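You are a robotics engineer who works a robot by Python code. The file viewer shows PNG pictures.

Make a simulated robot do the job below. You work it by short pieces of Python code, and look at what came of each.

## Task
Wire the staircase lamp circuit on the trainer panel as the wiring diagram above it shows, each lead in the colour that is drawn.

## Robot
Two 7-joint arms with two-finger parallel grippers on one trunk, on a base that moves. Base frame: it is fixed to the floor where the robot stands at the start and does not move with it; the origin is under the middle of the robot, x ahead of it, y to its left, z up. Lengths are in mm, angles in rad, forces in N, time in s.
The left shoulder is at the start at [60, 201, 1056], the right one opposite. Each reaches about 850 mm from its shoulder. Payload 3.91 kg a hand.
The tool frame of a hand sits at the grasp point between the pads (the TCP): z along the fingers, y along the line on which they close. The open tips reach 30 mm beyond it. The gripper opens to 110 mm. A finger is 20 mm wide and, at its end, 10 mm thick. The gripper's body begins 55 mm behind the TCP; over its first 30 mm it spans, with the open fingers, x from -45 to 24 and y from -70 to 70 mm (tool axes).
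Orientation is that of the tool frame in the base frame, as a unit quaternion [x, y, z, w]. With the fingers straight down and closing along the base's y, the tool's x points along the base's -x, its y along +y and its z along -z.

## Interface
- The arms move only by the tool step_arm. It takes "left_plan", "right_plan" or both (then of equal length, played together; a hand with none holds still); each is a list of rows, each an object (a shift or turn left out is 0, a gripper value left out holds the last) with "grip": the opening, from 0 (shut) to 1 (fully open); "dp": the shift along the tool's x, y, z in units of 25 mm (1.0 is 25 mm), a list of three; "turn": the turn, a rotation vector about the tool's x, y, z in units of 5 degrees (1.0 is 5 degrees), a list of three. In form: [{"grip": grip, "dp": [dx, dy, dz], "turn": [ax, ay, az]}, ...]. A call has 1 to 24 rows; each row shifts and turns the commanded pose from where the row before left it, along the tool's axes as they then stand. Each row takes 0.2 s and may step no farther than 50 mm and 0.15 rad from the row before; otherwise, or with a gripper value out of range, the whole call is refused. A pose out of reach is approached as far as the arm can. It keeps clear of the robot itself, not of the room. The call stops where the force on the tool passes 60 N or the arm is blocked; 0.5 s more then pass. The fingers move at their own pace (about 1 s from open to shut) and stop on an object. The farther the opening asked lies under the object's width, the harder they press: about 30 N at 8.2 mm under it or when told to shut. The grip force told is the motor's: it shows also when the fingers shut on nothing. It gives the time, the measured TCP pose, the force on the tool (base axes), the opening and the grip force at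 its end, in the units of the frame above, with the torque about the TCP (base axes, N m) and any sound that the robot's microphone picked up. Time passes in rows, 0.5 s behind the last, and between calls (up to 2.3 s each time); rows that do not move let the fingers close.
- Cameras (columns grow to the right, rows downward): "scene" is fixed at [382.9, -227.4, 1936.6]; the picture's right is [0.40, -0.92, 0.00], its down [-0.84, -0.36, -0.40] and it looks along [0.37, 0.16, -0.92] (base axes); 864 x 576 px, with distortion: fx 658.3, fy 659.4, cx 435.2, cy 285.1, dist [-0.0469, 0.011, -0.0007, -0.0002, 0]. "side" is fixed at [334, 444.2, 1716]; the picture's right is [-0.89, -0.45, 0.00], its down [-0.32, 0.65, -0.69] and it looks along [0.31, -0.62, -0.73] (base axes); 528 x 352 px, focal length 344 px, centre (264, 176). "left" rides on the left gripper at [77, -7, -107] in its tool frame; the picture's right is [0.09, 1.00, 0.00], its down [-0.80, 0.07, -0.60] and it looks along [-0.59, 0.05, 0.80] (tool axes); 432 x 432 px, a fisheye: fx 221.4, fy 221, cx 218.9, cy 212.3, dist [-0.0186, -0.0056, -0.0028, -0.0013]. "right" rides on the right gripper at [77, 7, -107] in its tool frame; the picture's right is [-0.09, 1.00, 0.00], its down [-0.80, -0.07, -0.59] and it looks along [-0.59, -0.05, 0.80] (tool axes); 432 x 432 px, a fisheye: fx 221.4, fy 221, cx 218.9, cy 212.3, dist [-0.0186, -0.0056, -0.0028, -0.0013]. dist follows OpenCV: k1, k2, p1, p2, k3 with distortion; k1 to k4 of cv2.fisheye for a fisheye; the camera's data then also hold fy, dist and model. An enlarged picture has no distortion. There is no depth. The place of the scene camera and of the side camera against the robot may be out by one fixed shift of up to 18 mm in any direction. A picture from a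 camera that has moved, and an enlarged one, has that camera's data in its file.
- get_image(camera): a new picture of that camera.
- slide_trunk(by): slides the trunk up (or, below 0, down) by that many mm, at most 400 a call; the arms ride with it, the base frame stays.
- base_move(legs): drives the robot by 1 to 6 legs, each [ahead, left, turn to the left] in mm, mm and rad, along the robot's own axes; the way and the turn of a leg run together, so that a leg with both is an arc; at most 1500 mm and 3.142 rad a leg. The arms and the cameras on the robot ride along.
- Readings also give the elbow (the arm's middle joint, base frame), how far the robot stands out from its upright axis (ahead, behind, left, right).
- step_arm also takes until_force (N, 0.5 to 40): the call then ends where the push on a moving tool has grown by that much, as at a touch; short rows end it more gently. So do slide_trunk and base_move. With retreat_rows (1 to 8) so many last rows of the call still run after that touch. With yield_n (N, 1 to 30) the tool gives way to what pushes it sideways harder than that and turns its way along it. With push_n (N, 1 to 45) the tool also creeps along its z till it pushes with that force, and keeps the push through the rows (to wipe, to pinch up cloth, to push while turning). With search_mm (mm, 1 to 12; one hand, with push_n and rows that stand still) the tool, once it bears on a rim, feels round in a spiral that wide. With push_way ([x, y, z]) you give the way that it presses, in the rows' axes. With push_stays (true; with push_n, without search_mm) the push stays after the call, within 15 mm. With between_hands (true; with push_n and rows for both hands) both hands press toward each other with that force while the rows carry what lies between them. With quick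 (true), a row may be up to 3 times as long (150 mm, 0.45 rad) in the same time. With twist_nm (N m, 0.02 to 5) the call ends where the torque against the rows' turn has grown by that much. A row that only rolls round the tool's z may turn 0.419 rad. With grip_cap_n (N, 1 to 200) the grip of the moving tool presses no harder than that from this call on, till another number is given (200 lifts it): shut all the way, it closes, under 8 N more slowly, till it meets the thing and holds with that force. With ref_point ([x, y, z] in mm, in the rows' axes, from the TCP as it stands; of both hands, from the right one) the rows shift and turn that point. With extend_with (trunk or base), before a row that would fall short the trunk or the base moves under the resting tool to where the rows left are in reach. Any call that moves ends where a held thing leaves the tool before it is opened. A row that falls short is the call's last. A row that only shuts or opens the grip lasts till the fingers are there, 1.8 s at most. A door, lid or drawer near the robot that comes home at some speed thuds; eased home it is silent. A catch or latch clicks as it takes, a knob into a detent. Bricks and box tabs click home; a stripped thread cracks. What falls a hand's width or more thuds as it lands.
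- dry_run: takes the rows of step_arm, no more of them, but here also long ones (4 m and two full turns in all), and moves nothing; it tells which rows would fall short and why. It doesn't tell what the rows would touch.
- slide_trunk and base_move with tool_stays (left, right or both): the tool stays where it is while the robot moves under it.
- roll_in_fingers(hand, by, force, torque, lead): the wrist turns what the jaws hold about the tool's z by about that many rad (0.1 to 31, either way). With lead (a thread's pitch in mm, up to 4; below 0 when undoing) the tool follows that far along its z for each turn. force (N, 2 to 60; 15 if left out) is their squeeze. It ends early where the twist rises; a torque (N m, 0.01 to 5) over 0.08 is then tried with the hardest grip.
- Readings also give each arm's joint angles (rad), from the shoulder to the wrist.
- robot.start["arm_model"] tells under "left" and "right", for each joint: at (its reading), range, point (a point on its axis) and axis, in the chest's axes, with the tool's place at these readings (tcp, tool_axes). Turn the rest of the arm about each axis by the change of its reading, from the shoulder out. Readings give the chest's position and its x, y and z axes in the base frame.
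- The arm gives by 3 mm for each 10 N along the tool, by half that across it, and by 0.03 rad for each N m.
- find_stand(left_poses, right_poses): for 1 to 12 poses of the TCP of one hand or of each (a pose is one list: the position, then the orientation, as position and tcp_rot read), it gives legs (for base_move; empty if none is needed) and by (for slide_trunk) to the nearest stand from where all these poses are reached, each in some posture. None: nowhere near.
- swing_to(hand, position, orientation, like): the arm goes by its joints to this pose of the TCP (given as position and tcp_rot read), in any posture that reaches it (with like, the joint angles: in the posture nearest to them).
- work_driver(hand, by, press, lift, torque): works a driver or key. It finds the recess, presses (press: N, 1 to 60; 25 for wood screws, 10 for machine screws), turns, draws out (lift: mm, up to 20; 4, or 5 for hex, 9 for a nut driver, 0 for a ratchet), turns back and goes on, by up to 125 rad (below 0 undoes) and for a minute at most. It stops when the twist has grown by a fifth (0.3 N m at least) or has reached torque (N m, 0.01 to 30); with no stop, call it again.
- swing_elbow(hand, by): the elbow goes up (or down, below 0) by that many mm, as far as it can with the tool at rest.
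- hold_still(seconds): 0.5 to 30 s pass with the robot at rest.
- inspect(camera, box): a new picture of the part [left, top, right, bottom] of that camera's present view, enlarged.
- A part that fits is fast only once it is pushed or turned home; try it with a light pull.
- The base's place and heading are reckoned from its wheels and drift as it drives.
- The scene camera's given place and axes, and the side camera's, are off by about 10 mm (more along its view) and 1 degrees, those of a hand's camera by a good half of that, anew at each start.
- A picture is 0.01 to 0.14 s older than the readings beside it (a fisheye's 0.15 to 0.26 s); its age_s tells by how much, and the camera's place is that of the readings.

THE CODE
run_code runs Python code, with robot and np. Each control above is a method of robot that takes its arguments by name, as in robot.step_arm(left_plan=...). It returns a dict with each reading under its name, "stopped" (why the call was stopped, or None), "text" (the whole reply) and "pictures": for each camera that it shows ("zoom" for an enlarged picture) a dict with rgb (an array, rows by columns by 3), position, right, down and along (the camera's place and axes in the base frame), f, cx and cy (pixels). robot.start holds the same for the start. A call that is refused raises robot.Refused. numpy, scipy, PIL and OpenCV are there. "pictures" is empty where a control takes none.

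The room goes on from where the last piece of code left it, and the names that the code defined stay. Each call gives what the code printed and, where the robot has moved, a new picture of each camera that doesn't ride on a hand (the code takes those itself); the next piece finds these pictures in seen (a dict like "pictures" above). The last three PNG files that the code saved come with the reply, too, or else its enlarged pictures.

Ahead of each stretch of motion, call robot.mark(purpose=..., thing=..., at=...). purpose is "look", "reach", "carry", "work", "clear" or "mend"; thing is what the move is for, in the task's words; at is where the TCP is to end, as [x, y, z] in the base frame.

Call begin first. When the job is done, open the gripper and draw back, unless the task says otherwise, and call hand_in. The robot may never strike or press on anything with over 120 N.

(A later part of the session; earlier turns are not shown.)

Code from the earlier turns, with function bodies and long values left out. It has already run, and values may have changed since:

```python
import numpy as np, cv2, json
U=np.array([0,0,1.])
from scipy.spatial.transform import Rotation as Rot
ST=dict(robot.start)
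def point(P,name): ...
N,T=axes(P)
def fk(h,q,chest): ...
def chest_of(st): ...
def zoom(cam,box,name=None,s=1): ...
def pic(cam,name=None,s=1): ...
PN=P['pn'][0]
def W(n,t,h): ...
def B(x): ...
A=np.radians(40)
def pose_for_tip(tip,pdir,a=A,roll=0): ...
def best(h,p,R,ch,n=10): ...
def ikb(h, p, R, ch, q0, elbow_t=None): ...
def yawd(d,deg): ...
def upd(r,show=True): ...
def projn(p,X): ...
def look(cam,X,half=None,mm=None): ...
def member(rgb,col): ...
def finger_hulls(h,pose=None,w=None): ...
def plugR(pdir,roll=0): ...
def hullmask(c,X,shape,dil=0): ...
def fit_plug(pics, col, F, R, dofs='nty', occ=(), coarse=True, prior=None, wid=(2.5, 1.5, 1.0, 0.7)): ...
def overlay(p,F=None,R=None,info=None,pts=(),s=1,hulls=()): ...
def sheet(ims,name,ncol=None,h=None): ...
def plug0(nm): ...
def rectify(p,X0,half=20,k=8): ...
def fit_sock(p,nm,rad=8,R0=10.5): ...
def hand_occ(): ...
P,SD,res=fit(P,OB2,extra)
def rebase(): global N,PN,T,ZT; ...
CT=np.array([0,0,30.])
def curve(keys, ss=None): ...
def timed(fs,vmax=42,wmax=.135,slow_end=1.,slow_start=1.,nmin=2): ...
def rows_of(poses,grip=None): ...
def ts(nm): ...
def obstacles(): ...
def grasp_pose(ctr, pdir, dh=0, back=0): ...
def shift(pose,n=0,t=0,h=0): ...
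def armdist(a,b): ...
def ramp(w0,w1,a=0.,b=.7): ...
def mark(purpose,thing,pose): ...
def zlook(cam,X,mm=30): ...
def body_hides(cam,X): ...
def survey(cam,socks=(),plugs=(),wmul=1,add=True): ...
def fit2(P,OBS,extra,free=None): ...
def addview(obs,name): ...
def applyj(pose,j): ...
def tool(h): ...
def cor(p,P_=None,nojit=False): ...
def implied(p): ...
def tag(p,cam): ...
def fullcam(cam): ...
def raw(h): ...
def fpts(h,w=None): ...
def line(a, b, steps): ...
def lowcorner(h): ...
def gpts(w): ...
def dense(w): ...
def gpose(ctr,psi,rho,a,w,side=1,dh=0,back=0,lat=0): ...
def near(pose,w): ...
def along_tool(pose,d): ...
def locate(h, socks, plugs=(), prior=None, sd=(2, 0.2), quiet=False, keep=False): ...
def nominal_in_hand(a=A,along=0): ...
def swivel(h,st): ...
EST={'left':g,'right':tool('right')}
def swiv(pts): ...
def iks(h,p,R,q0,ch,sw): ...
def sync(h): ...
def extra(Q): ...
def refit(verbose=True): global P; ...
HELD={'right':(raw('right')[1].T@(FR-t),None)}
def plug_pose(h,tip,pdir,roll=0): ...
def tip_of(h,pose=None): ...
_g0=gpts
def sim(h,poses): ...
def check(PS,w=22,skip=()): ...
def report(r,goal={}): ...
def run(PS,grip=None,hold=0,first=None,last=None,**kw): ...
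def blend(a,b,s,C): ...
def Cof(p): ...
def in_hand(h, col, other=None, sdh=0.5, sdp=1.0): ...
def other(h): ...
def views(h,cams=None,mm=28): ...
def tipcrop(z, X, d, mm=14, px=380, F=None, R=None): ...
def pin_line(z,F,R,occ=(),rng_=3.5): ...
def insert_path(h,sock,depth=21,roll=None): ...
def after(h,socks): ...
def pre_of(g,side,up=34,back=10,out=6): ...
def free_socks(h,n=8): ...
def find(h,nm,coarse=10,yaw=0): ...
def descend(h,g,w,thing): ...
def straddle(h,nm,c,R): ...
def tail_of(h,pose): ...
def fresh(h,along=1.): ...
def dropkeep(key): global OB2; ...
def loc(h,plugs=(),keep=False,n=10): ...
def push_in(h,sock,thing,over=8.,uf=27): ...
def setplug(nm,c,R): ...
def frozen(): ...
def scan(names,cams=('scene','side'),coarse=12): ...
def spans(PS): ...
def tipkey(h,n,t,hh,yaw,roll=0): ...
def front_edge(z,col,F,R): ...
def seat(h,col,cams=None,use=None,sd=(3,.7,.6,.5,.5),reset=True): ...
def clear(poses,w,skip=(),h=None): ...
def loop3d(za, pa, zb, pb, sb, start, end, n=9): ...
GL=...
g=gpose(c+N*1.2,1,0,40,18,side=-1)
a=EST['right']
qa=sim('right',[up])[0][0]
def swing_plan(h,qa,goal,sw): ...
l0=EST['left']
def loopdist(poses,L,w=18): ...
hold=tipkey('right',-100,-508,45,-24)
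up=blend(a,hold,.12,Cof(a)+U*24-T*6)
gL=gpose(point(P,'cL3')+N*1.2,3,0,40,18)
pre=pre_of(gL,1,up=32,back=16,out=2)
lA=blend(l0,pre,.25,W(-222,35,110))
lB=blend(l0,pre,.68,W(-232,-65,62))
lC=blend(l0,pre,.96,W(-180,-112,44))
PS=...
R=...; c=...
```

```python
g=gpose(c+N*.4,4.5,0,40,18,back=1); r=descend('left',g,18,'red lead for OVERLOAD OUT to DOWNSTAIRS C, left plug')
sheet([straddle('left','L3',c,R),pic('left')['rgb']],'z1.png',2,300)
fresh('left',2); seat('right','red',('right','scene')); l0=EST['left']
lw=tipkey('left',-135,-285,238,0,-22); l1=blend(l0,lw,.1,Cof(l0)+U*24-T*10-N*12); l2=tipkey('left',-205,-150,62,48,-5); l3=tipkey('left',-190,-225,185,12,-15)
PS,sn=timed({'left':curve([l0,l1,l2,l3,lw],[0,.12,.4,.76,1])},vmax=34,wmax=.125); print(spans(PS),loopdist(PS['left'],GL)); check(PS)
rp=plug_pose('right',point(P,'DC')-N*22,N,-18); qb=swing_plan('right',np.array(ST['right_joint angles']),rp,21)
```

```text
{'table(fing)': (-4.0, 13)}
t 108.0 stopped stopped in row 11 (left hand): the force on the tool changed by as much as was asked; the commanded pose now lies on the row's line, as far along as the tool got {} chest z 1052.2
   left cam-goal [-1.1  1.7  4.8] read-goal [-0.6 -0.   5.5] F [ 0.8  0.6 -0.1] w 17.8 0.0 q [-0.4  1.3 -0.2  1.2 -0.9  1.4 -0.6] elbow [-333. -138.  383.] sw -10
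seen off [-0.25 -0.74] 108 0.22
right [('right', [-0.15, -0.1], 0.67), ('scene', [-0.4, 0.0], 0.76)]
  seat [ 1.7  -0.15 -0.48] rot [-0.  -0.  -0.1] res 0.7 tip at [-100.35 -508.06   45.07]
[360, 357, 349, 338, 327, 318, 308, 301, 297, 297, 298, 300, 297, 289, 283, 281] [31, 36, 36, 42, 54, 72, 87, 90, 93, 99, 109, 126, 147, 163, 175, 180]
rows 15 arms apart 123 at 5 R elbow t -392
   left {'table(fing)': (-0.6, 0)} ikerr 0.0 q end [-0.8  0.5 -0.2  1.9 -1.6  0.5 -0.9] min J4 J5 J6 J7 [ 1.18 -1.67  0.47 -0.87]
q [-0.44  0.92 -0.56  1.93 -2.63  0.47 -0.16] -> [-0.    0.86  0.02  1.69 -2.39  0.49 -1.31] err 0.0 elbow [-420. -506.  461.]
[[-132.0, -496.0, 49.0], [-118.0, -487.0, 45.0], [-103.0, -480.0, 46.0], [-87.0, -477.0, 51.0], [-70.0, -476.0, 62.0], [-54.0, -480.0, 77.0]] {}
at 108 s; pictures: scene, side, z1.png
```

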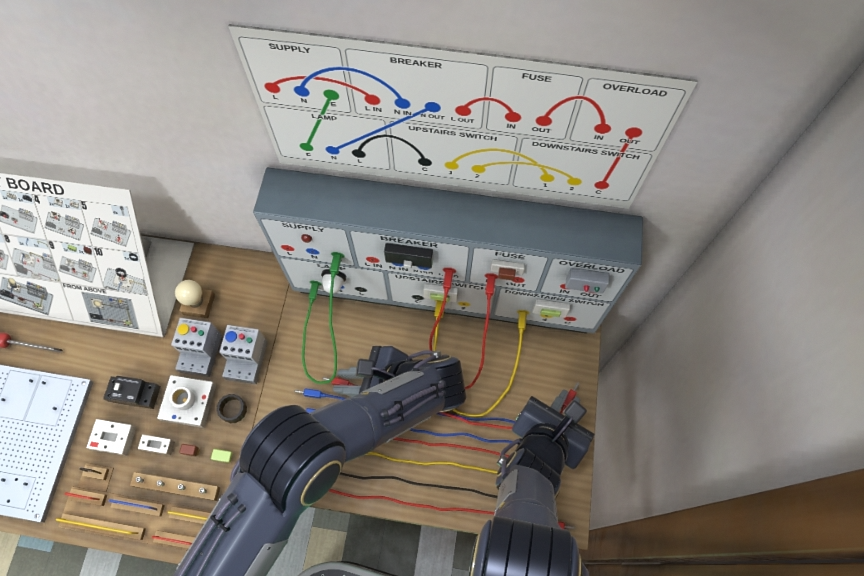

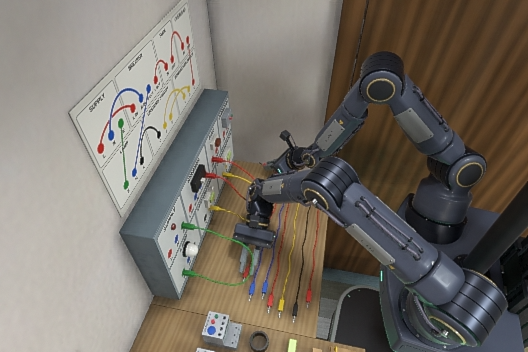

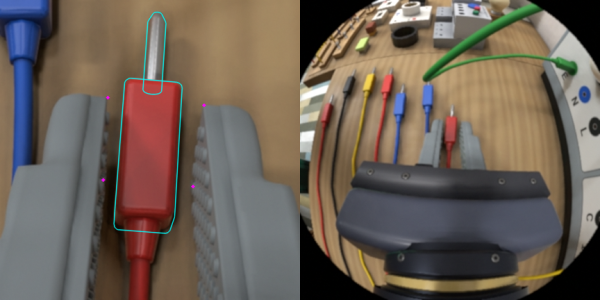

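```python
l1=blend(l0,lw,.14,Cof(l0)+U*22+T*0-N*14); l2=tipkey('left',-188,-120,52,42,-3); l3=tipkey('left',-190,-205,180,8,-15)
PS,sn=timed({'left':curve([l0,l1,l2,l3,lw],[0,.12,.4,.76,1])},vmax=36,wmax=.13); print(spans(PS),loopdist(PS['left'],GL))
def swing(h,goal,qb):
    # the target is given in the readings' terms
    off=np.array(ST[h+'_position'])-EST[h][0]; off=np.clip(off,-1,1)
    r=upd(robot.swing_to(hand=h,position=(goal[0]+off).tolist(),orientation=Rot.from_matrix(goal[1]).as_quat().tolist(),like=qb.tolist())); report(r,{h:goal}); EST[h]=goal
    for k in EST: sync(k)
    return r
if check(PS):
    mark('carry','red lead for OVERLOAD OUT to DOWNSTAIRS C',lw); r=run(PS,first={'left':0})
    zoom('scene',[380,290,620,450],'z1.png')
```

```text
[360, 359, 359, 359, 355, 350, 343, 336, 329, 325, 323, 321, 317, 306, 293, 284, 281] [31, 33, 34, 30, 33, 41, 51, 59, 62, 65, 74, 92, 117, 140, 159, 174, 180]
rows 16 arms apart 155 at 16 R elbow t -392
   left {'table(fing)': (-0.6, 0)} ikerr 0.0 q end [-0.8  0.5 -0.2  1.9 -1.6  0.5 -0.9] min J4 J5 J6 J7 [ 1.18 -1.8   0.47 -0.87]
t 113.0 stopped None {} chest z 1052.5
   left cam-goal [-1.   1.6  1.2] read-goal [-0.5  0.3  0.3] F [-0.2 -0.5 -0.6] w 10.9 29.9 q [-0.7  0.5 -0.1  1.9 -1.7  0.5 -0.9] elbow [-493.  -22.  568.] sw -14
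at 113 s; pictures: scene, side, z1.png
```

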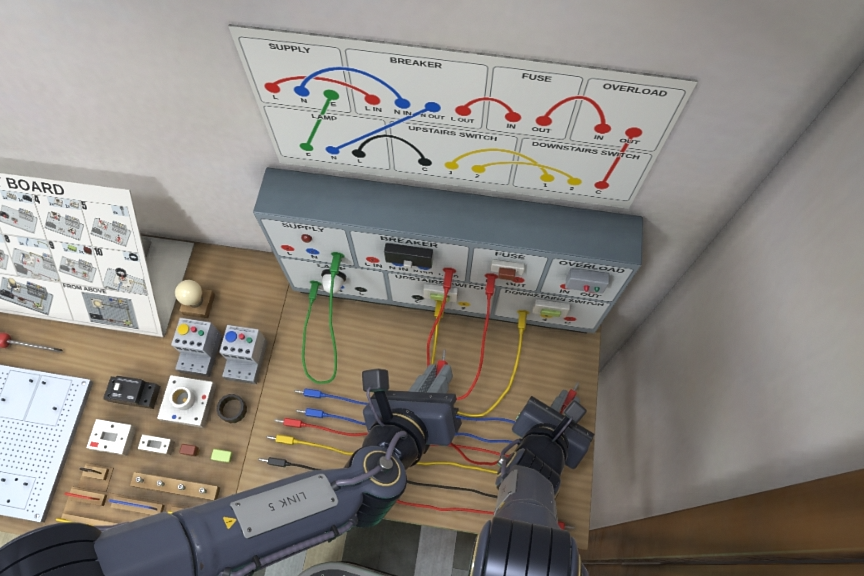

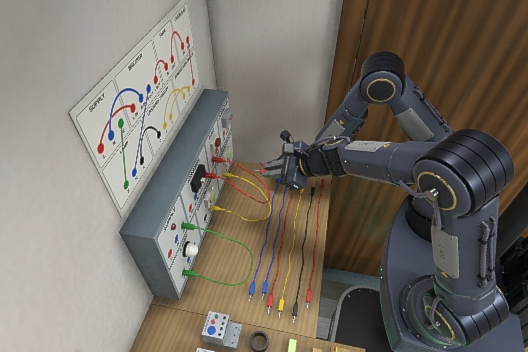

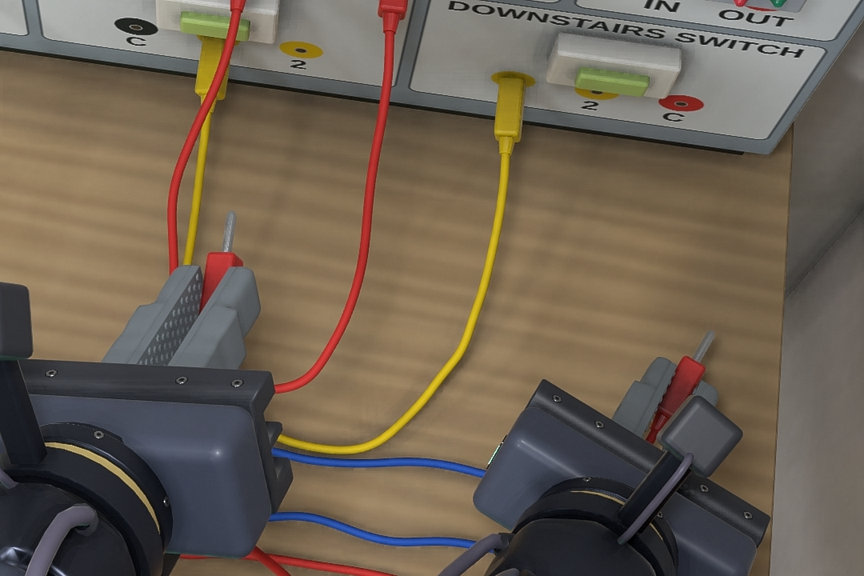

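```python
rp=plug_pose('right',point(P,'DC')-N*18,N,-18); qb=swing_plan('right',np.array(ST['right_joint angles']),rp,20)
mark('carry','red lead into DOWNSTAIRS SWITCH C',rp); r=swing('right',rp,qb)
r=upd(robot.hold_still(seconds=.5))
for h in EST: sync(h)
loc('right'); loc('left',n=12); ims=seat('right','red')+seat('left','red',('left','side','scene')); print(B(point(P,'DC')))
sheet(ims,'z1.png',8,200)
```

```text
q [-0.44  0.92 -0.56  1.92 -2.63  0.47 -0.16] -> [-0.02  0.86 -0.    1.68 -2.39  0.48 -1.29] err 0.0 elbow [-417. -502.  462.]
[[-130.0, -496.0, 49.0], [-115.0, -487.0, 45.0], [-100.0, -481.0, 47.0], [-83.0, -477.0, 52.0], [-67.0, -477.0, 62.0], [-50.0, -480.0, 77.0]] {}
t 114.9 stopped None {} chest z 1052.0
   right cam-goal [-0.9  1.1  0.9] read-goal [-1.  -1.1  0.8] F [-0.3 -0.2 -0.5] w 10.8 30.1 q [-0.   0.9 -0.   1.7 -2.4  0.5 -1.3] elbow [-419. -499.  465.] sw 19
right sees ['DC', 'D2', 'U2'] corr [ 0.82 -1.37  0.07] [-0.01 -0.01  0.  ] sd [0.28 0.2  0.36] res 0.2
left sees ['BNO', 'FO', 'BNI', 'BLI', 'OI', 'U2', 'UC', 'OO', 'D2', 'LL'] corr [ 0.11 -0.13 -0.6 ] [ 0.   -0.1  -0.02] sd [0.19 0.28 0.22] res 0.6
right [('right', [-0.15, 0.0], 0.8), ('left', [-0.55, -0.1], 0.57), ('side', [2.45, 0.1], 0.66), ('scene', [-0.1, -0.1], 0.83)]
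  seat [ 1.73 -0.13 -0.7 ] rot [-0.   0.1 -0.1] res 8.3 tip at [ -18.39 -481.5    74.91]
left [('left', [0.2, 0.1], 0.77), ('side', [0.35, -0.1], 0.77), ('scene', [0.3, 0.1], 0.69)]
  seat [ 0.88  0.19 -0.56] rot [ 0.  -0.   0.2] res 0.5 tip at [-136.85 -282.84  238.55]
[   0.   -481.2    74.72]
at 115 s; pictures: scene, side, z1.png
```

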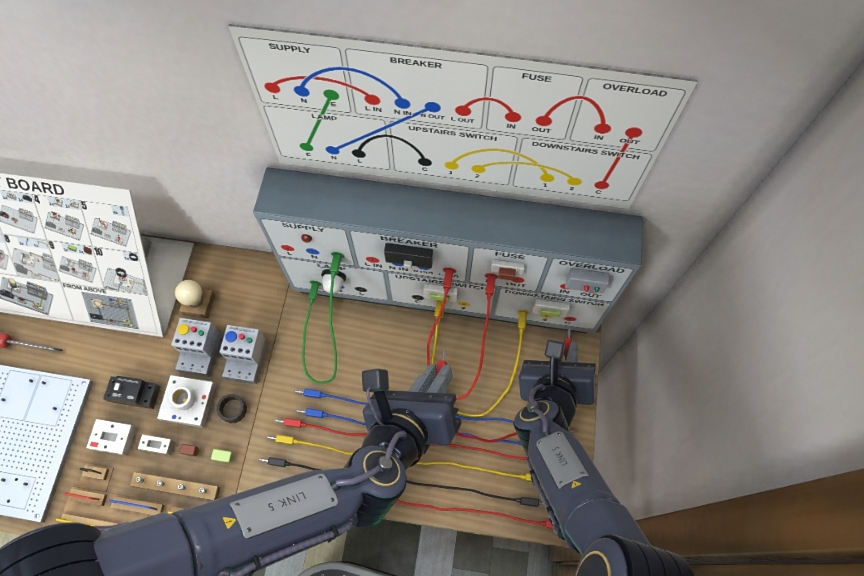

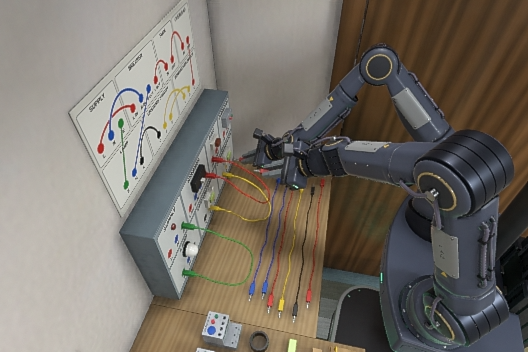

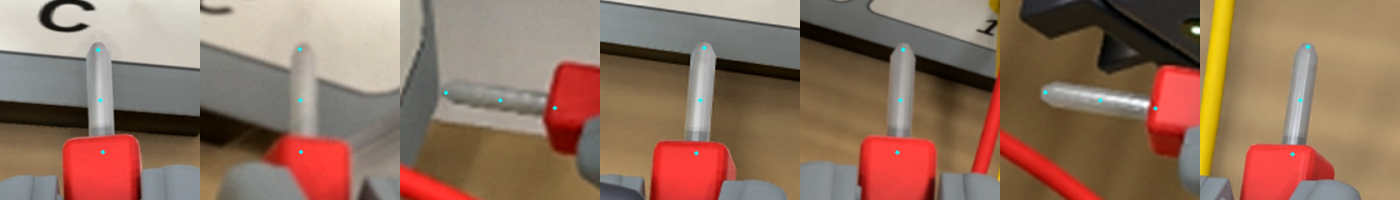

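```python
seat('right','red',use=('right','left','scene'))
ok,ims=push_in('right','DC','red lead into DOWNSTAIRS SWITCH C'); sheet(ims,'z1.png')
```

```text
right [('right', [-0.15, 0.0], 0.8), ('left', [-0.55, -0.1], 0.57), ('side', [2.45, 0.1], 0.66), ('scene', [-0.1, -0.1], 0.83)]
  seat [ 1.49 -0.17 -0.16] rot [-0.  -0.1 -0.1] res 0.7 tip at [ -18.63 -481.37   75.5 ]
t 119.2 stopped None {'heard': 'snap'} chest z 1051.9
   right cam-goal [ 0.9  0.7 -1.4] read-goal [-0.5 -0.6  0.7] F [ 0.6 -2.   1. ] w 10.8 30.1 q [-0.1  0.9 -0.1  1.5 -2.3  0.4 -1.4] elbow [-406. -483.  452.] sw 16
HOME
at 119 s; pictures: scene, side, z1.png
```

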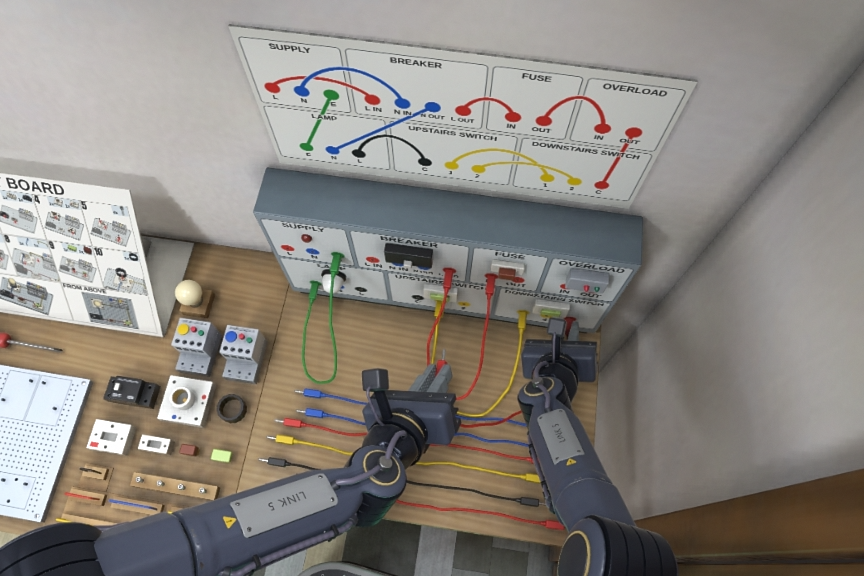

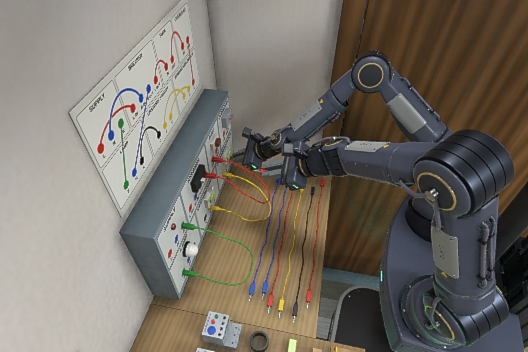

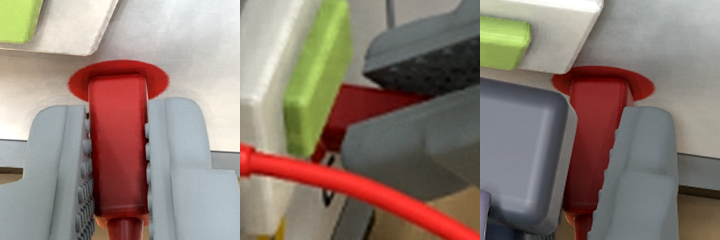

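```python
HELD['right']=None
a=EST['right']; rw=pose_for_tip(W(-250,-520,85),yawd(N,-50)); r1=along_tool(a,-34); r2=blend(a,rw,.4,W(-140,-520,118))
l0=EST['left']; lp=plug_pose('left',point(P,'OO')-N*13,N,-22); lm=tipkey('left',-75,-435,222,0,-22)
PS,sn=timed({'right':curve([a,r1,r2,rw,rw],[0,.14,.34,.68,1]),'left':curve([l0,l0,lm,lp],[0,.3,.78,1])},vmax=36,wmax=.125,slow_end=2)
print(clear([plug_pose('left',point(P,'OO')+N*18,N,-22)],22))
sheet([seen['side']['rgb'][:20,:20]],'z1.png')
if check(PS,skip=('plugDC',)):
    mark('carry','red lead into OVERLOAD OUT',lp); r=run(PS,first={'right':22},hold=3)
    loc('left'); ims=seat('left','red',('left','side','scene')); print(B(point(P,'OO')))
    sheet(ims+[pic('left')['rgb']],'z1.png',5,260)
```

```text
{'panel': (6.9, 0), 'overload': (5.6, 0), 'olbtn': (11.9, 0)}
rows 16 arms apart 124 at 10 R elbow t -491
   right {'panel': (8.0, 0), 'dsw': (11.5, 1)} ikerr 0.0 q end [-0.3  0.7 -0.1  2.3 -1.9  1.  -0.5] min J4 J5 J6 J7 [ 1.52 -2.29  0.38 -1.39]
   left {'panel': (13.0, 16)} ikerr 0.0 q end [-0.7  1.2 -0.   0.8 -1.1  0.7 -1.5] min J4 J5 J6 J7 [ 0.85 -1.66  0.54 -1.49]
at 119 s; pictures: scene, side, z1.png
```

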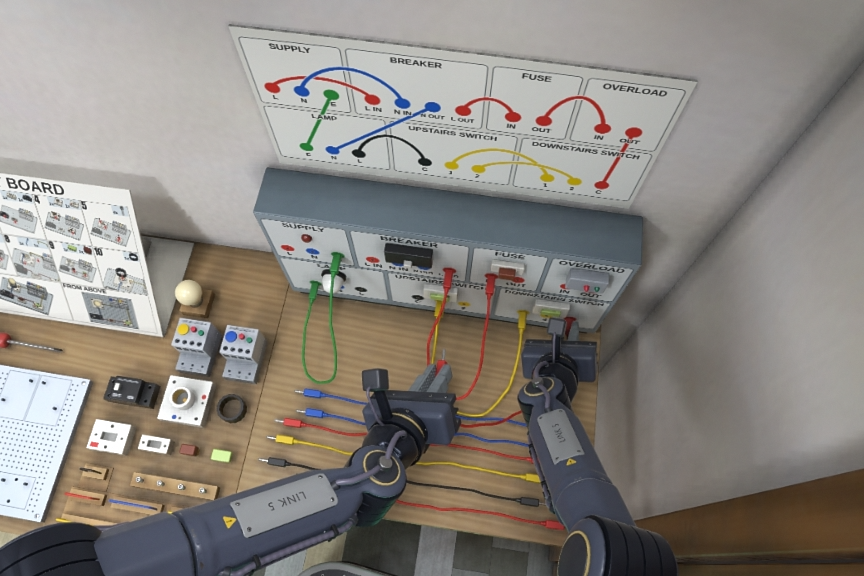

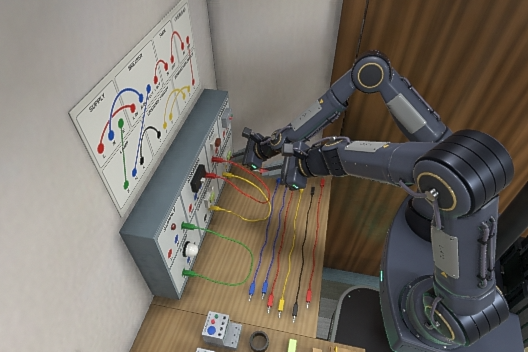

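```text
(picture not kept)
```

```python
def apart(PS):
    n=len(next(iter(PS.values()))); full={h:PS.get(h,[EST[h]]*n) for h in ('left','right')}; SS={h:sim(h,full[h]) if h in PS else sim(h,full[h][:1])*n for h in full}
    return min(armdist(*[(SS[h][k][2],*full[h][k]) for h in full]) for k in range(n))
def first_ok(cands,lim=140):
    best_=None
    for mk in cands:
        PS,sn=mk(); d=apart(PS)
        if best_ is None or d>best_[0]: best_=(d,PS)
        if d>=lim: break
    return best_[1]
lm=tipkey('left',-68,-410,228,0,-22)
PS=first_ok([lambda d=d:timed({'right':curve([a,r1,r2,rw,rw],[0,.14,.34,.68,1+d]),'left':curve([l0,l0,lm,lp],[0,.3+d,.76+d,1+d])},vmax=38,wmax=.13,slow_end=2) for d in (.05,.15,.25,.35)])
if check(PS,skip=('plugDC',)):
    mark('carry','red lead into OVERLOAD OUT',lp); r=run(PS,first={'right':22},hold=3)
    loc('left'); ims=seat('left','red',('left','side','scene')); print(B(point(P,'OO')))
    sheet(ims+[pic('left')['rgb']],'z1.png',5,260)
```

```text
rows 16 arms apart 140 at 16 R elbow t -491
   right {'panel': (8.0, 0), 'dsw': (11.4, 1)} ikerr 0.0 q end [-0.3  0.7 -0.1  2.3 -1.9  1.  -0.5] min J4 J5 J6 J7 [ 1.52 -2.28  0.38 -1.39]
   left {'panel': (13.0, 16)} ikerr 0.0 q end [-0.7  1.2 -0.   0.8 -1.1  0.7 -1.5] min J4 J5 J6 J7 [ 0.85 -1.66  0.54 -1.49]
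t 123.9 stopped None {'left_mean force': [0.09, 0.1, -0.4], 'right_mean force': [0.21, -0.15, 0.17]} chest z 1052.3
   right cam-goal [ 0.1 -1.3 -1.7] read-goal [ 0.6 -0.9  0.4] F [ 0.8 -0.9  0.1] w 22.2 0.0 q [-0.2  0.7  0.1  2.3 -1.9  1.1 -0.5] elbow [-467. -484.  517.] sw 23
   left cam-goal [ 0.1 -1.2  0.6] read-goal [-1.1 -1.4 -0.1] F [-0.2 -0.   0.8] w 10.9 29.8 q [-0.7  1.2  0.1  0.9 -1.2  0.7 -1.4] elbow [-390. -177.  427.] sw -20
left sees ['OO', 'OI', 'FO'] corr [-0.9   0.43 -0.82] [-0.02  0.    0.02] sd [0.28 0.2  0.37] res 0.1
left [('left', [0.1, 0.0], 0.73), ('side', [-0.0, -0.1], 0.61), ('scene', [0.1, -0.1], 0.73)]
  seat [ 0.78  0.1  -0.48] rot [-0.  -0.  -0.1] res 0.4 tip at [ -13.86 -493.14  204.76]
[   0.   -492.13  204.78]
at 124 s; pictures: scene, side, z1.png
```

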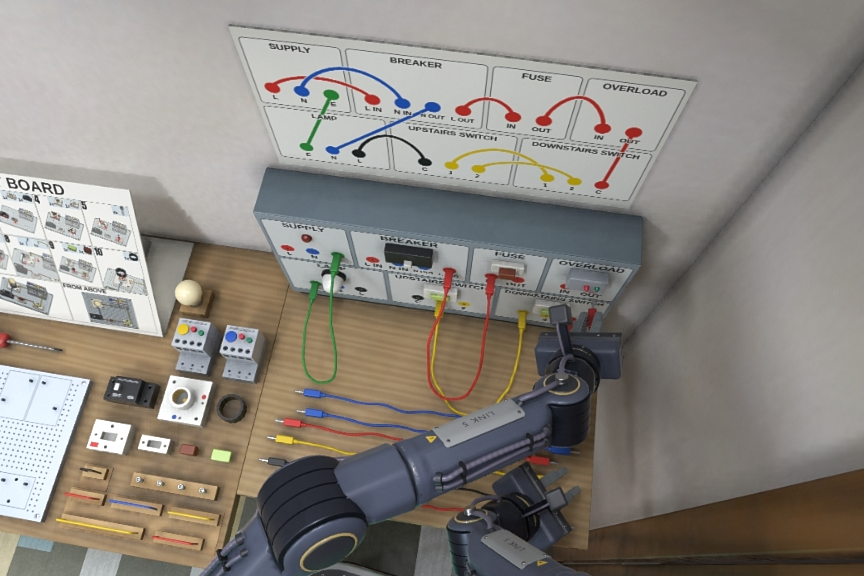

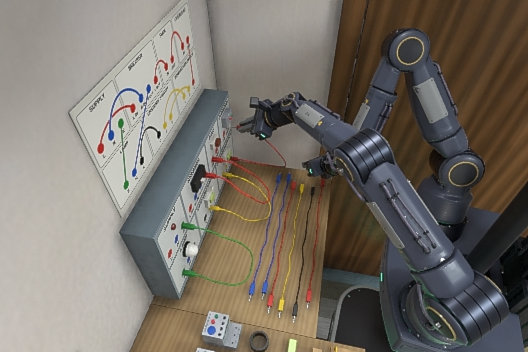

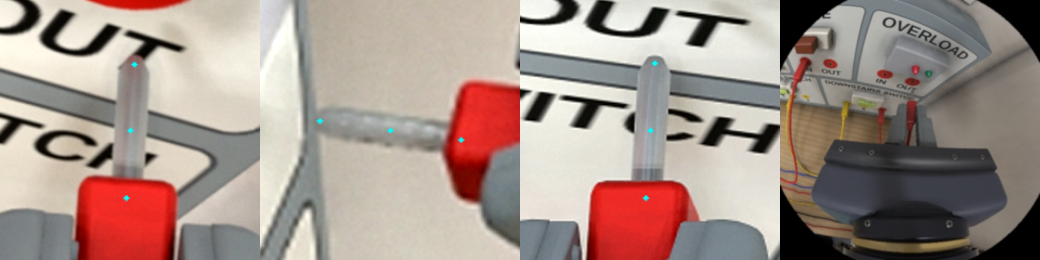

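```python
ps,at=insert_path('left','OO',depth=25.5); print(robot.dry_run(left_plan=rows_of(ps))['text'])
ok,ims=push_in('left','OO','red lead into OVERLOAD OUT'); sheet(ims,'z1.png')
```

```text
every row is in reach
t 127.2 stopped None {'heard': 'snap'} chest z 1052.1
   left cam-goal [1.2 0.7 1.3] read-goal [ 0.5 -2.9  0. ] F [-3.2 -0.6 -0.9] w 10.9 29.9 q [-0.6  1.3  0.1  0.7 -1.2  0.7 -1.6] elbow [-375. -185.  404.] sw -23
HOME
at 127 s; pictures: scene, side, z1.png
```

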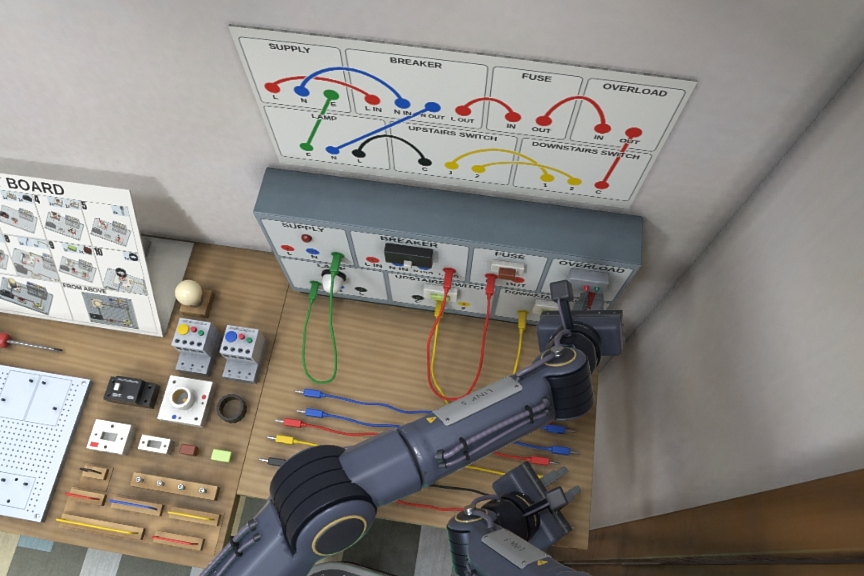

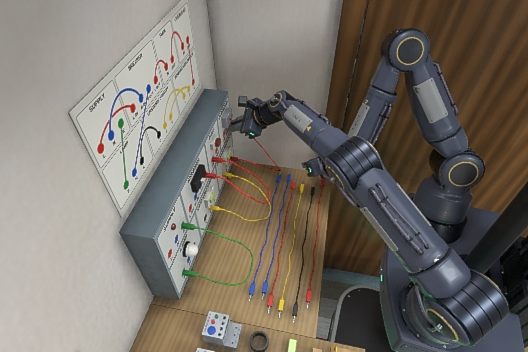

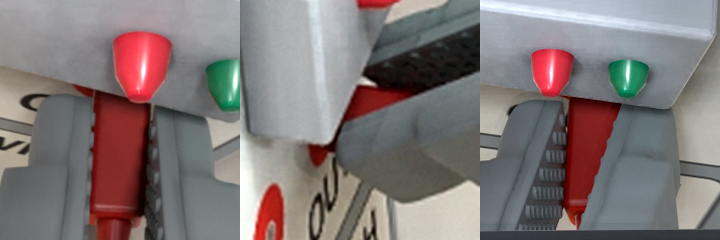

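```python
def back_off(a,d=34,up=15):
    pd=N*1.; u=a[1][:,0]*np.cos(A)-a[1][:,2]*np.sin(A); return a[0]-pd*d+u*up,a[1]
HELD['left']=None
gR=gpose(point(P,'cR8'),0,0,40,19,side=-1); pre=pre_of(gR,-1,out=0,up=32); r0_=EST['right']
a=EST['left']; lw=pose_for_tip(W(-262,35,85),yawd(T,-45)); l1=back_off(a); l2=blend(a,lw,.2,W(-110,-330,262)); l3=blend(a,lw,.6,W(-235,-90,205))
PS=first_ok([lambda d=d:timed({'left':curve([a,l1,l2,l3,lw,lw],[0,.1,.36,.72,1,1+d]),'right':curve([r0_,r0_,pre],[0,.55+d,1+d])},vmax=45,wmax=.135,slow_end=1.5) for d in (.02,.12,.22)])
if check(PS,19,skip=('plugOO',)):
    mark('reach','black lead, right plug',pre); r=run(PS,{'right':19},first={'left':19},hold=1)
    loc('right',['R4','R5','R6','R7','R9']); c,R,yw,inf,im=find('right','R8',6)
    sheet([im,pic('left')['rgb'],pic('right')['rgb']],'z1.png',3,360)
```

```text
rows 18 arms apart 154 at 2 R elbow t -483
   left {'panel': (7.3, 0), 'overload': (5.9, 0), 'olbtn': (12.6, 0)} ikerr 0.0 q end [-0.2  0.7  0.1  2.4 -1.7  1.2 -0.3] min J4 J5 J6 J7 [ 0.68 -1.74  0.74 -1.6 ]
   right {} ikerr 0.0 q end [-0.3  1.   0.1  1.8 -1.2  1.4 -0.3] min J4 J5 J6 J7 [ 1.85 -1.91  1.1  -0.54]
t 132.8 stopped None {} chest z 1054.1
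   left cam-goal [1.4 1.  0.1] read-goal [ 0.2 -0.9  1. ] F [-0.1  0.1 -0.6] w 19.1 0.0 q [-0.6  0.7 -0.3  2.4 -1.7  1.  -0.3] elbow [-441.  -37.  541.] sw -10
   right cam-goal [-1.2 -0.6 -1.4] read-goal [-0.2 -1.5  0.1] F [-0.6 -0.  -0.6] w 18.9 0.0 q [-0.3  1.   0.1  1.9 -1.3  1.4 -0.3] elbow [-389. -415.  451.] sw 26
right sees ['cR4', 'cR5', 'cR6', 'cR9'] corr [1.75 0.33 0.4 ] [0.   0.01 0.01] sd [0.36 0.35 0.56] res 0.7
R8 at [-299.58 -449.74] moved [ 0.83 -0.33] yaw 0.3 105 0.34
at 133 s; pictures: scene, side, z1.png
```

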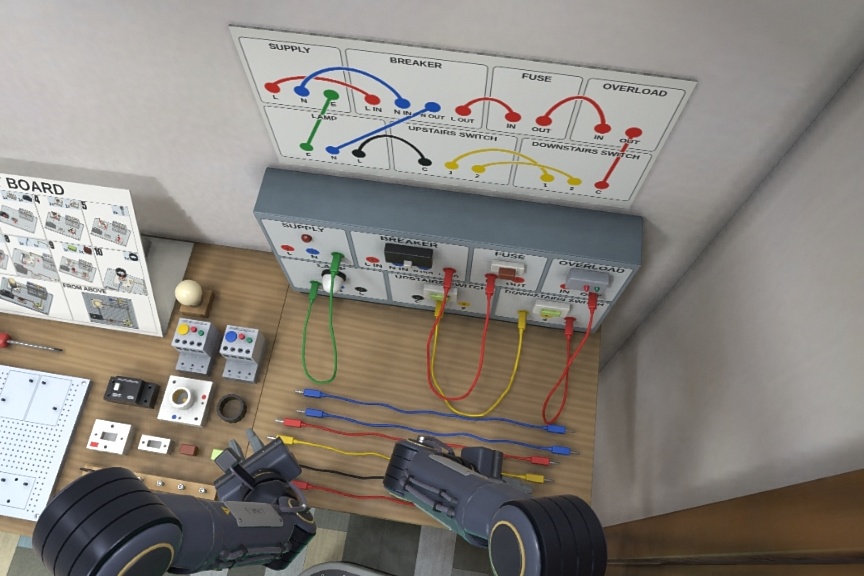

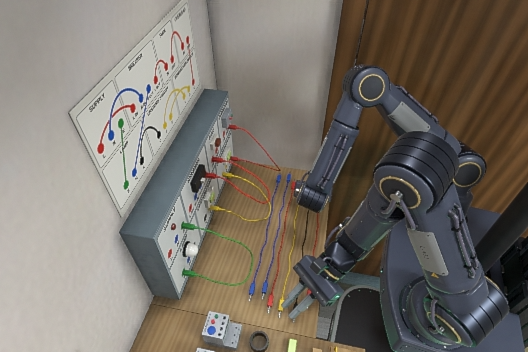

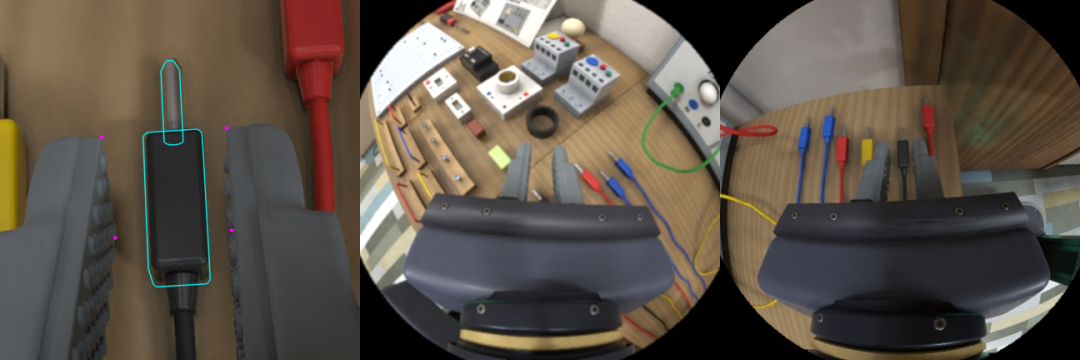

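```python
g=gpose(c+N*.5,0,0,40,19,side=-1); r=descend('right',g,19,'black lead, right plug')
sheet([straddle('right','R8',c,R)],'z1.png',1,260)
fresh('right',2); a=EST['right']; hold=tipkey('right',-205,-420,55,-15); up=blend(a,hold,.12,Cof(a)+U*25+T*6+N*4)
gL=gpose(point(P,'cL8'),0,0,40,19); pre=pre_of(gL,1,out=0,up=32); l0=EST['left']
PS=first_ok([lambda d=d:timed({'right':curve([a,up,hold,hold],[0,.22,.8,1+d]),'left':curve([l0,l0,pre],[0,.25+d,1+d])},vmax=32,wmax=.13,slow_end=1.3) for d in (.02,.15,.3)])
print('span',np.linalg.norm(tail_of('right',hold)-point(P,'cL8')+T*23)); okk=check(PS,19)
```

```text
{'table(fing)': (-4.0, 13)}
t 135.8 stopped stopped in row 13 (right hand): the force on the tool changed by as much as was asked; the commanded pose now lies on the row's line, as far along as the tool got {} chest z 1052.0
   right cam-goal [-2.  -0.6  4. ] read-goal [-1.8 -1.4  4.5] F [0.5 0.7 0.1] w 18.9 0.0 q [-0.3  1.1  0.1  1.8 -1.3  1.4 -0.2] elbow [-377. -420.  429.] sw 26
seen off [0.84 0.3 ] 90 0.16
span 59163.46739949847
rows 1864 arms apart 47 at 9 R elbow t -500
   right {'table(fing)': (-0.6, 0)} ikerr 0.0 q end [-0.   0.8  0.1  2.3 -2.5  1.  -0.6] min J4 J5 J6 J7 [ 1.83 -2.52  0.97 -0.57]
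   left {'door': (0.0, 17)} ikerr 58621.0 q end [-1.7  1.9 -0.   0.1 -0.5 -0.   1.2] min J4 J5 J6 J7 [ 0.05 -1.69 -0.03 -1.  ]
left hand would fall short: row 7, 8, 9, 10, 11, 12, 13, 14, 15, 16, 17, 18, 19, 20, 21, 22, 23, 24 (row 7: the arm would meet the other arm; short by 5.0 mm and 0.0 rad; no clear posture reaches the last pose from here; it does with the base 0.0 mm ahead and -450.0 to the left; with extend_with the robot looks for a place from which the rows are in reach)
at 136 s; pictures: scene, side, z1.png
```

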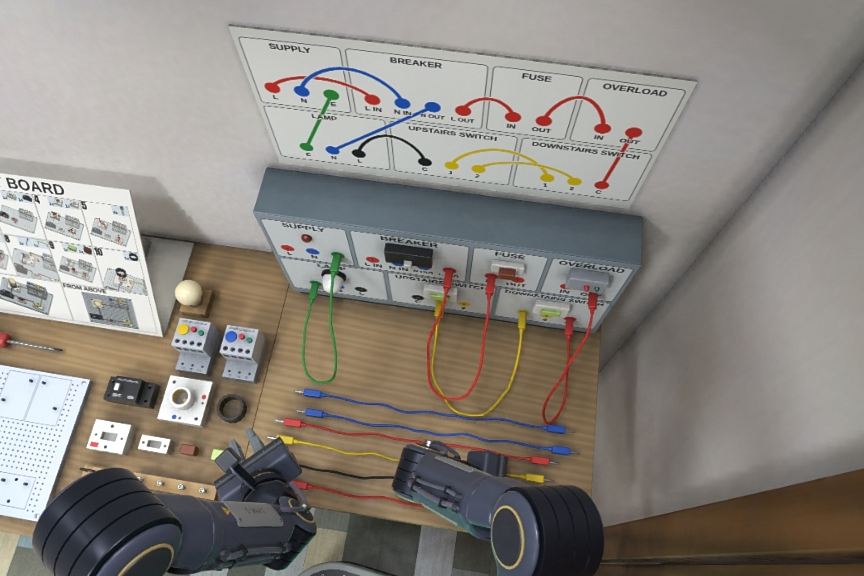

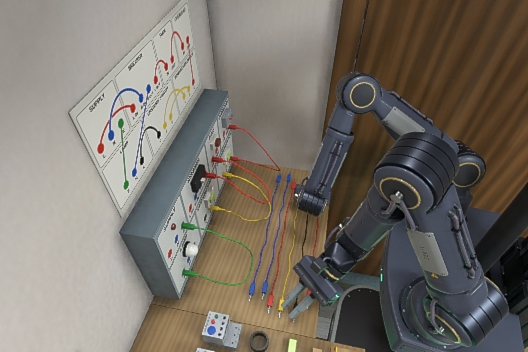

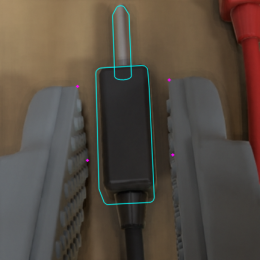

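```python
print({k:(P[k]-[PN,0]).round(1).tolist() for k in P if k[:2] in('cL','cR')})
P['cL8']=np.array([PN-299.6,-28.3])
gL=gpose(point(P,'cL8'),0,0,40,19); pre=pre_of(gL,1,out=0,up=32); l0=EST['left']
PS=first_ok([lambda d=d:timed({'right':curve([a,up,hold,hold],[0,.22,.8,1+d]),'left':curve([l0,l0,pre],[0,.25+d,1+d])},vmax=32,wmax=.13,slow_end=1.3) for d in (.02,.15,.3)])
print('span',np.linalg.norm(tail_of('right',hold)-point(P,'cL8')+T*23)); sheet([seen['side']['rgb'][:20,:20]],'z1.png')
if check(PS,19):
    mark('carry','black lead for LAMP L to UPSTAIRS C',hold); r=run(PS,first={'right':0},hold=1)
    loc('left',['L4','L5','L6','L7']); c,R,yw,inf,im=find('left','L8',12)
    sheet([im,pic('left')['rgb'],pic('right')['rgb']],'z1.png',3,360)
```

```text
{'cL0': [-24.5, -23.6], 'cR0': [-46.5, -444.7], 'cL1': [-58.4, -72.3], 'cR1': [-90.0, -492.7], 'cL2': [-120.0, -28.5], 'cR2': [-120.4, -449.7], 'cL3': [-150.1, -102.5], 'cR3': [-150.1, -493.8], 'cL4': [-176.9, -61.8], 'cR4': [-175.7, -483.2], 'cL5': [-209.9, -72.5], 'cR5': [-210.0, -493.8], 'cL6': [-232.3, -39.7], 'cR6': [-232.1, -460.9], 'cL7': [-261.6, -33.0], 'cR7': [-261.6, -454.5], 'cL8': [-16160.9, -57368.9], 'cR8': [-300.4, -449.4], 'cL9': [-330.0, -72.6], 'cR9': [-329.8, -493.9]}
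span 359.86649678626736
rows 16 arms apart 160 at 16 R elbow t -500
   right {'table(fing)': (-0.6, 0)} ikerr 0.0 q end [-0.   0.8  0.1  2.3 -2.5  1.  -0.6] min J4 J5 J6 J7 [ 1.83 -2.52  0.97 -0.57]
   left {} ikerr 0.0 q end [-0.5  1.  -0.2  1.9 -0.9  1.3 -0.3] min J4 J5 J6 J7 [ 1.87 -1.69  1.   -0.29]
t 140.0 stopped None {} chest z 1052.4
   right cam-goal [-0.8  0.2 -0.1] read-goal [-1.9 -1.4  0.8] F [ 0.  -0.2 -0.7] w 10.8 29.2 q [-0.1  0.8  0.   2.3 -2.5  0.9 -0.5] elbow [-445. -479.  500.] sw 22
   left cam-goal [1.  0.2 0.9] read-goal [ 0.1 -2.1  2. ] F [-0.6  0.4  0.3] w 19.1 0.0 q [-0.5  1.  -0.2  1.9 -0.9  1.3 -0.3] elbow [-382. -102.  473.] sw -11
left sees ['cL6'] corr [ 0.81 -0.82 -0.23] [-0.   -0.01 -0.01] sd [0.53 0.59 1.21] res 0.2
L8 at [-299.69  -35.04] moved [-0.09 -6.74] yaw 1.3 99 0.4
at 140 s; pictures: scene, side, z1.png
```

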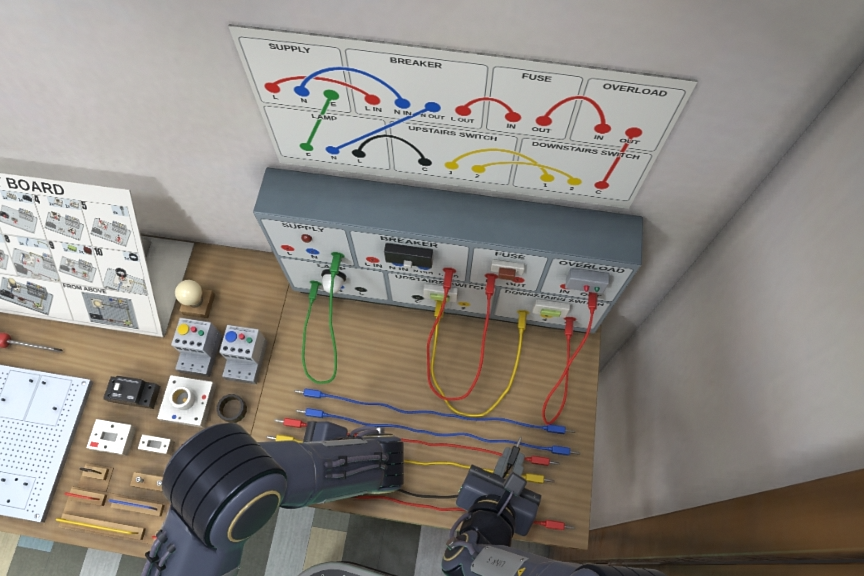

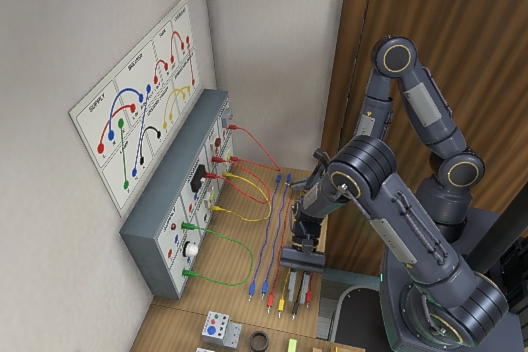

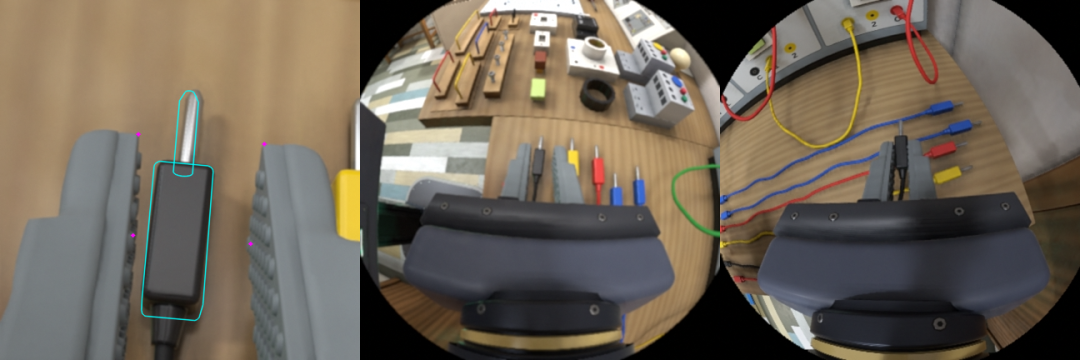

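```python
g=gpose(c+N*.4,1,0,40,19); r=descend('left',g,19,'black lead, left plug')
sheet([straddle('left','L8',c,R)],'z1.png',1,260)
fresh('left',2); l0=EST['left']; r0_=EST['right']
lp=plug_pose('left',point(P,'LL')-N*13,N,22); l1=blend(l0,lp,.1,Cof(l0)+U*26-T*8+N*4); l2=tipkey('left',-205,-130,85,28,10); l3=tipkey('left',-90,-140,82,2,22)
rw=tipkey('right',-200,-365,90,-3)
PS=first_ok([lambda d=d:timed({'left':curve([l0,l1,l2,l3,lp],[0,.12,.48,.8,1]),'right':curve([r0_,r0_,rw],[0,d,1])},vmax=36,wmax=.13,slow_end=2) for d in (.3,.5,.6)])
print(spans(PS),loopdist(PS['left'],GL)); okk=check(PS)
```

```text
{'table(fing)': (-4.0, 13)}
t 143.0 stopped stopped in row 12 (left hand): the force on the tool changed by as much as was asked; the commanded pose now lies on the row's line, as far along as the tool got {} chest z 1051.8
   left cam-goal [-0.9  0.6  4. ] read-goal [ 0.1 -0.9  4.8] F [-0.  -1.3  2.2] w 18.8 0.2 q [-0.5  1.1 -0.2  1.9 -0.9  1.2 -0.2] elbow [-365. -115.  451.] sw -10
seen off [1.13 1.33] 91 0.37
[355, 353, 345, 333, 317, 301, 285, 270, 258, 251, 253, 256, 260, 265, 273, 285, 296, 304, 307] [73, 74, 78, 82, 92, 87, 82, 79, 77, 73, 57, 38, 22, 17, 17, 8, 2, 3, 4]
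rows 18 arms apart 112 at 8 R elbow t -480
   left {'panel': (13.0, 18), 'table(fing)': (-0.6, 0)} ikerr 0.0 q end [-0.4  1.  -0.2  1.7 -1.9  0.7 -1.3] min J4 J5 J6 J7 [ 1.71 -1.92  0.73 -1.28]
   right {} ikerr 0.0 q end [-0.2  0.6  0.1  2.3 -2.6  0.8 -0.6] min J4 J5 J6 J7 [ 2.33 -2.55  0.77 -0.62]
at 143 s; pictures: scene, side, z1.png
```

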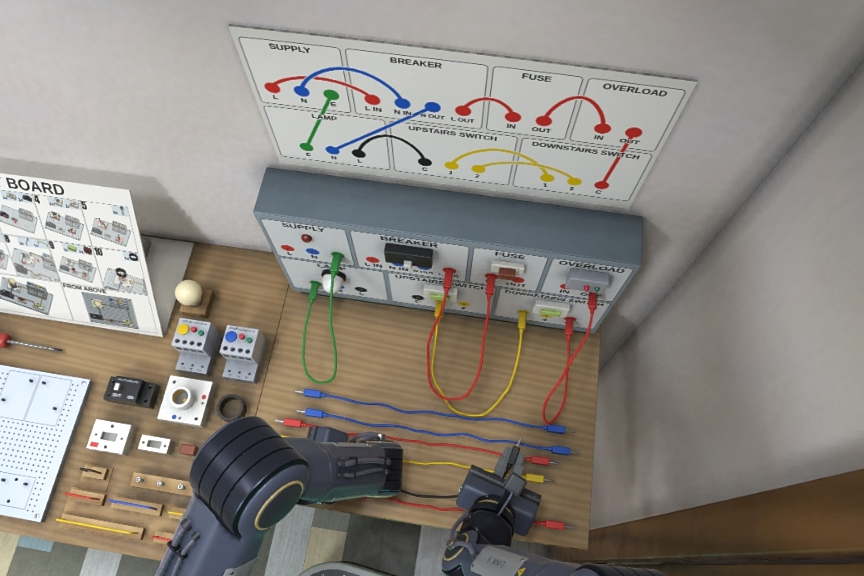

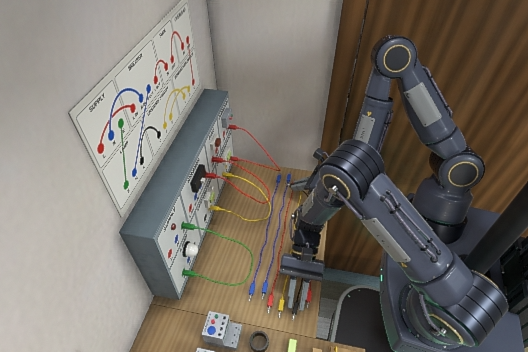

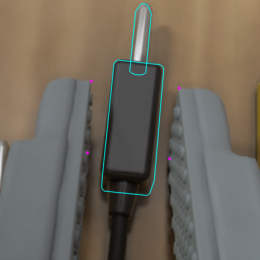

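```python
l2=tipkey('left',-222,-85,70,25,5); l2b=tipkey('left',-160,-138,84,4,15); l3=tipkey('left',-85,-138,82,0,22)
PS=first_ok([lambda d=d:timed({'left':curve([l0,l1,l2,l2b,l3,lp],[0,.1,.42,.66,.82,1]),'right':curve([r0_,r0_,rw],[0,d,1])},vmax=38,wmax=.135,slow_end=2) for d in (.5,.65)])
print(spans(PS),loopdist(PS['left'],GL)); sheet([seen['side']['rgb'][:20,:20]],'z1.png')
if check(PS):
    mark('carry','black lead into LAMP L',lp); r=run(PS,first={'left':0},hold=3)
    loc('left'); loc('right'); ims=seat('left','black')+seat('right','black',('right','scene')); print(B(point(P,'LL')))
    sheet(ims+[pic('left')['rgb']],'z1.png',4,240)
```

```text
[355, 352, 345, 338, 332, 326, 321, 315, 309, 302, 293, 281, 268, 263, 267, 275, 286, 296, 304, 307] [73, 74, 78, 83, 90, 94, 89, 83, 78, 72, 66, 58, 42, 20, 13, 14, 9, 2, 3, 4]
rows 19 arms apart 149 at 4 R elbow t -480
   left {'panel': (13.0, 19), 'table(fing)': (-0.6, 0)} ikerr 0.0 q end [-0.4  1.  -0.2  1.7 -1.9  0.7 -1.3] min J4 J5 J6 J7 [ 1.71 -1.93  0.73 -1.28]
   right {} ikerr 0.0 q end [-0.2  0.6  0.1  2.3 -2.6  0.8 -0.6] min J4 J5 J6 J7 [ 2.33 -2.55  0.77 -0.62]
t 147.9 stopped None {'left_mean force': [-0.07, 0.25, -0.28], 'right_mean force': [0.44, -0.03, -0.22]} chest z 1051.8
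   left cam-goal [ 0.7 -2.1  0.7] read-goal [-0.7 -0.   1.3] F [-0.9 -0.2 -0.9] w 10.8 30.3 q [-0.5  1.  -0.3  1.7 -1.9  0.7 -1.2] elbow [-381.  -86.  476.] sw -4
   right cam-goal [-0.6  0.8 -1.4] read-goal [ 0.1 -0.8  0.1] F [-0.3  0.2  0. ] w 10.8 30.5 q [-0.2  0.6  0.1  2.3 -2.6  0.8 -0.6] elbow [-475. -478.  521.] sw 22
left sees ['LL', 'LN', 'UC', 'SL', 'U2'] corr [-1.08  1.47 -0.22] [ 0.02 -0.03 -0.1 ] sd [0.1  0.2  0.15] res 0.4
right sees ['U2', 'D2', 'UC', 'LL'] corr [ 0.26 -0.4   0.94] [ 0.04 -0.    0.09] sd [0.39 0.38 0.55] res 0.8
left [('left', [0.65, 0.0], 0.42), ('right', [2.5, -1.0], 0.2), ('side', [0.8, 0.2], 0.74), ('scene', [0.6, 0.2], 0.76)]
  seat [ 1.5   0.46 -0.98] rot [0.  0.2 0.3] res 0.6 tip at [ -13.88 -119.04   74.98]
right [('right', [-0.0, -0.2], 0.81), ('scene', [-0.15, 0.0], 0.76)]
  seat [ 1.32  0.02 -0.5 ] rot [-0.  -0.  -0.2] res 1.0 tip at [-200.85 -365.02   90.06]
[   0.   -119.13   74.72]
at 148 s; pictures: scene, side, z1.png
```

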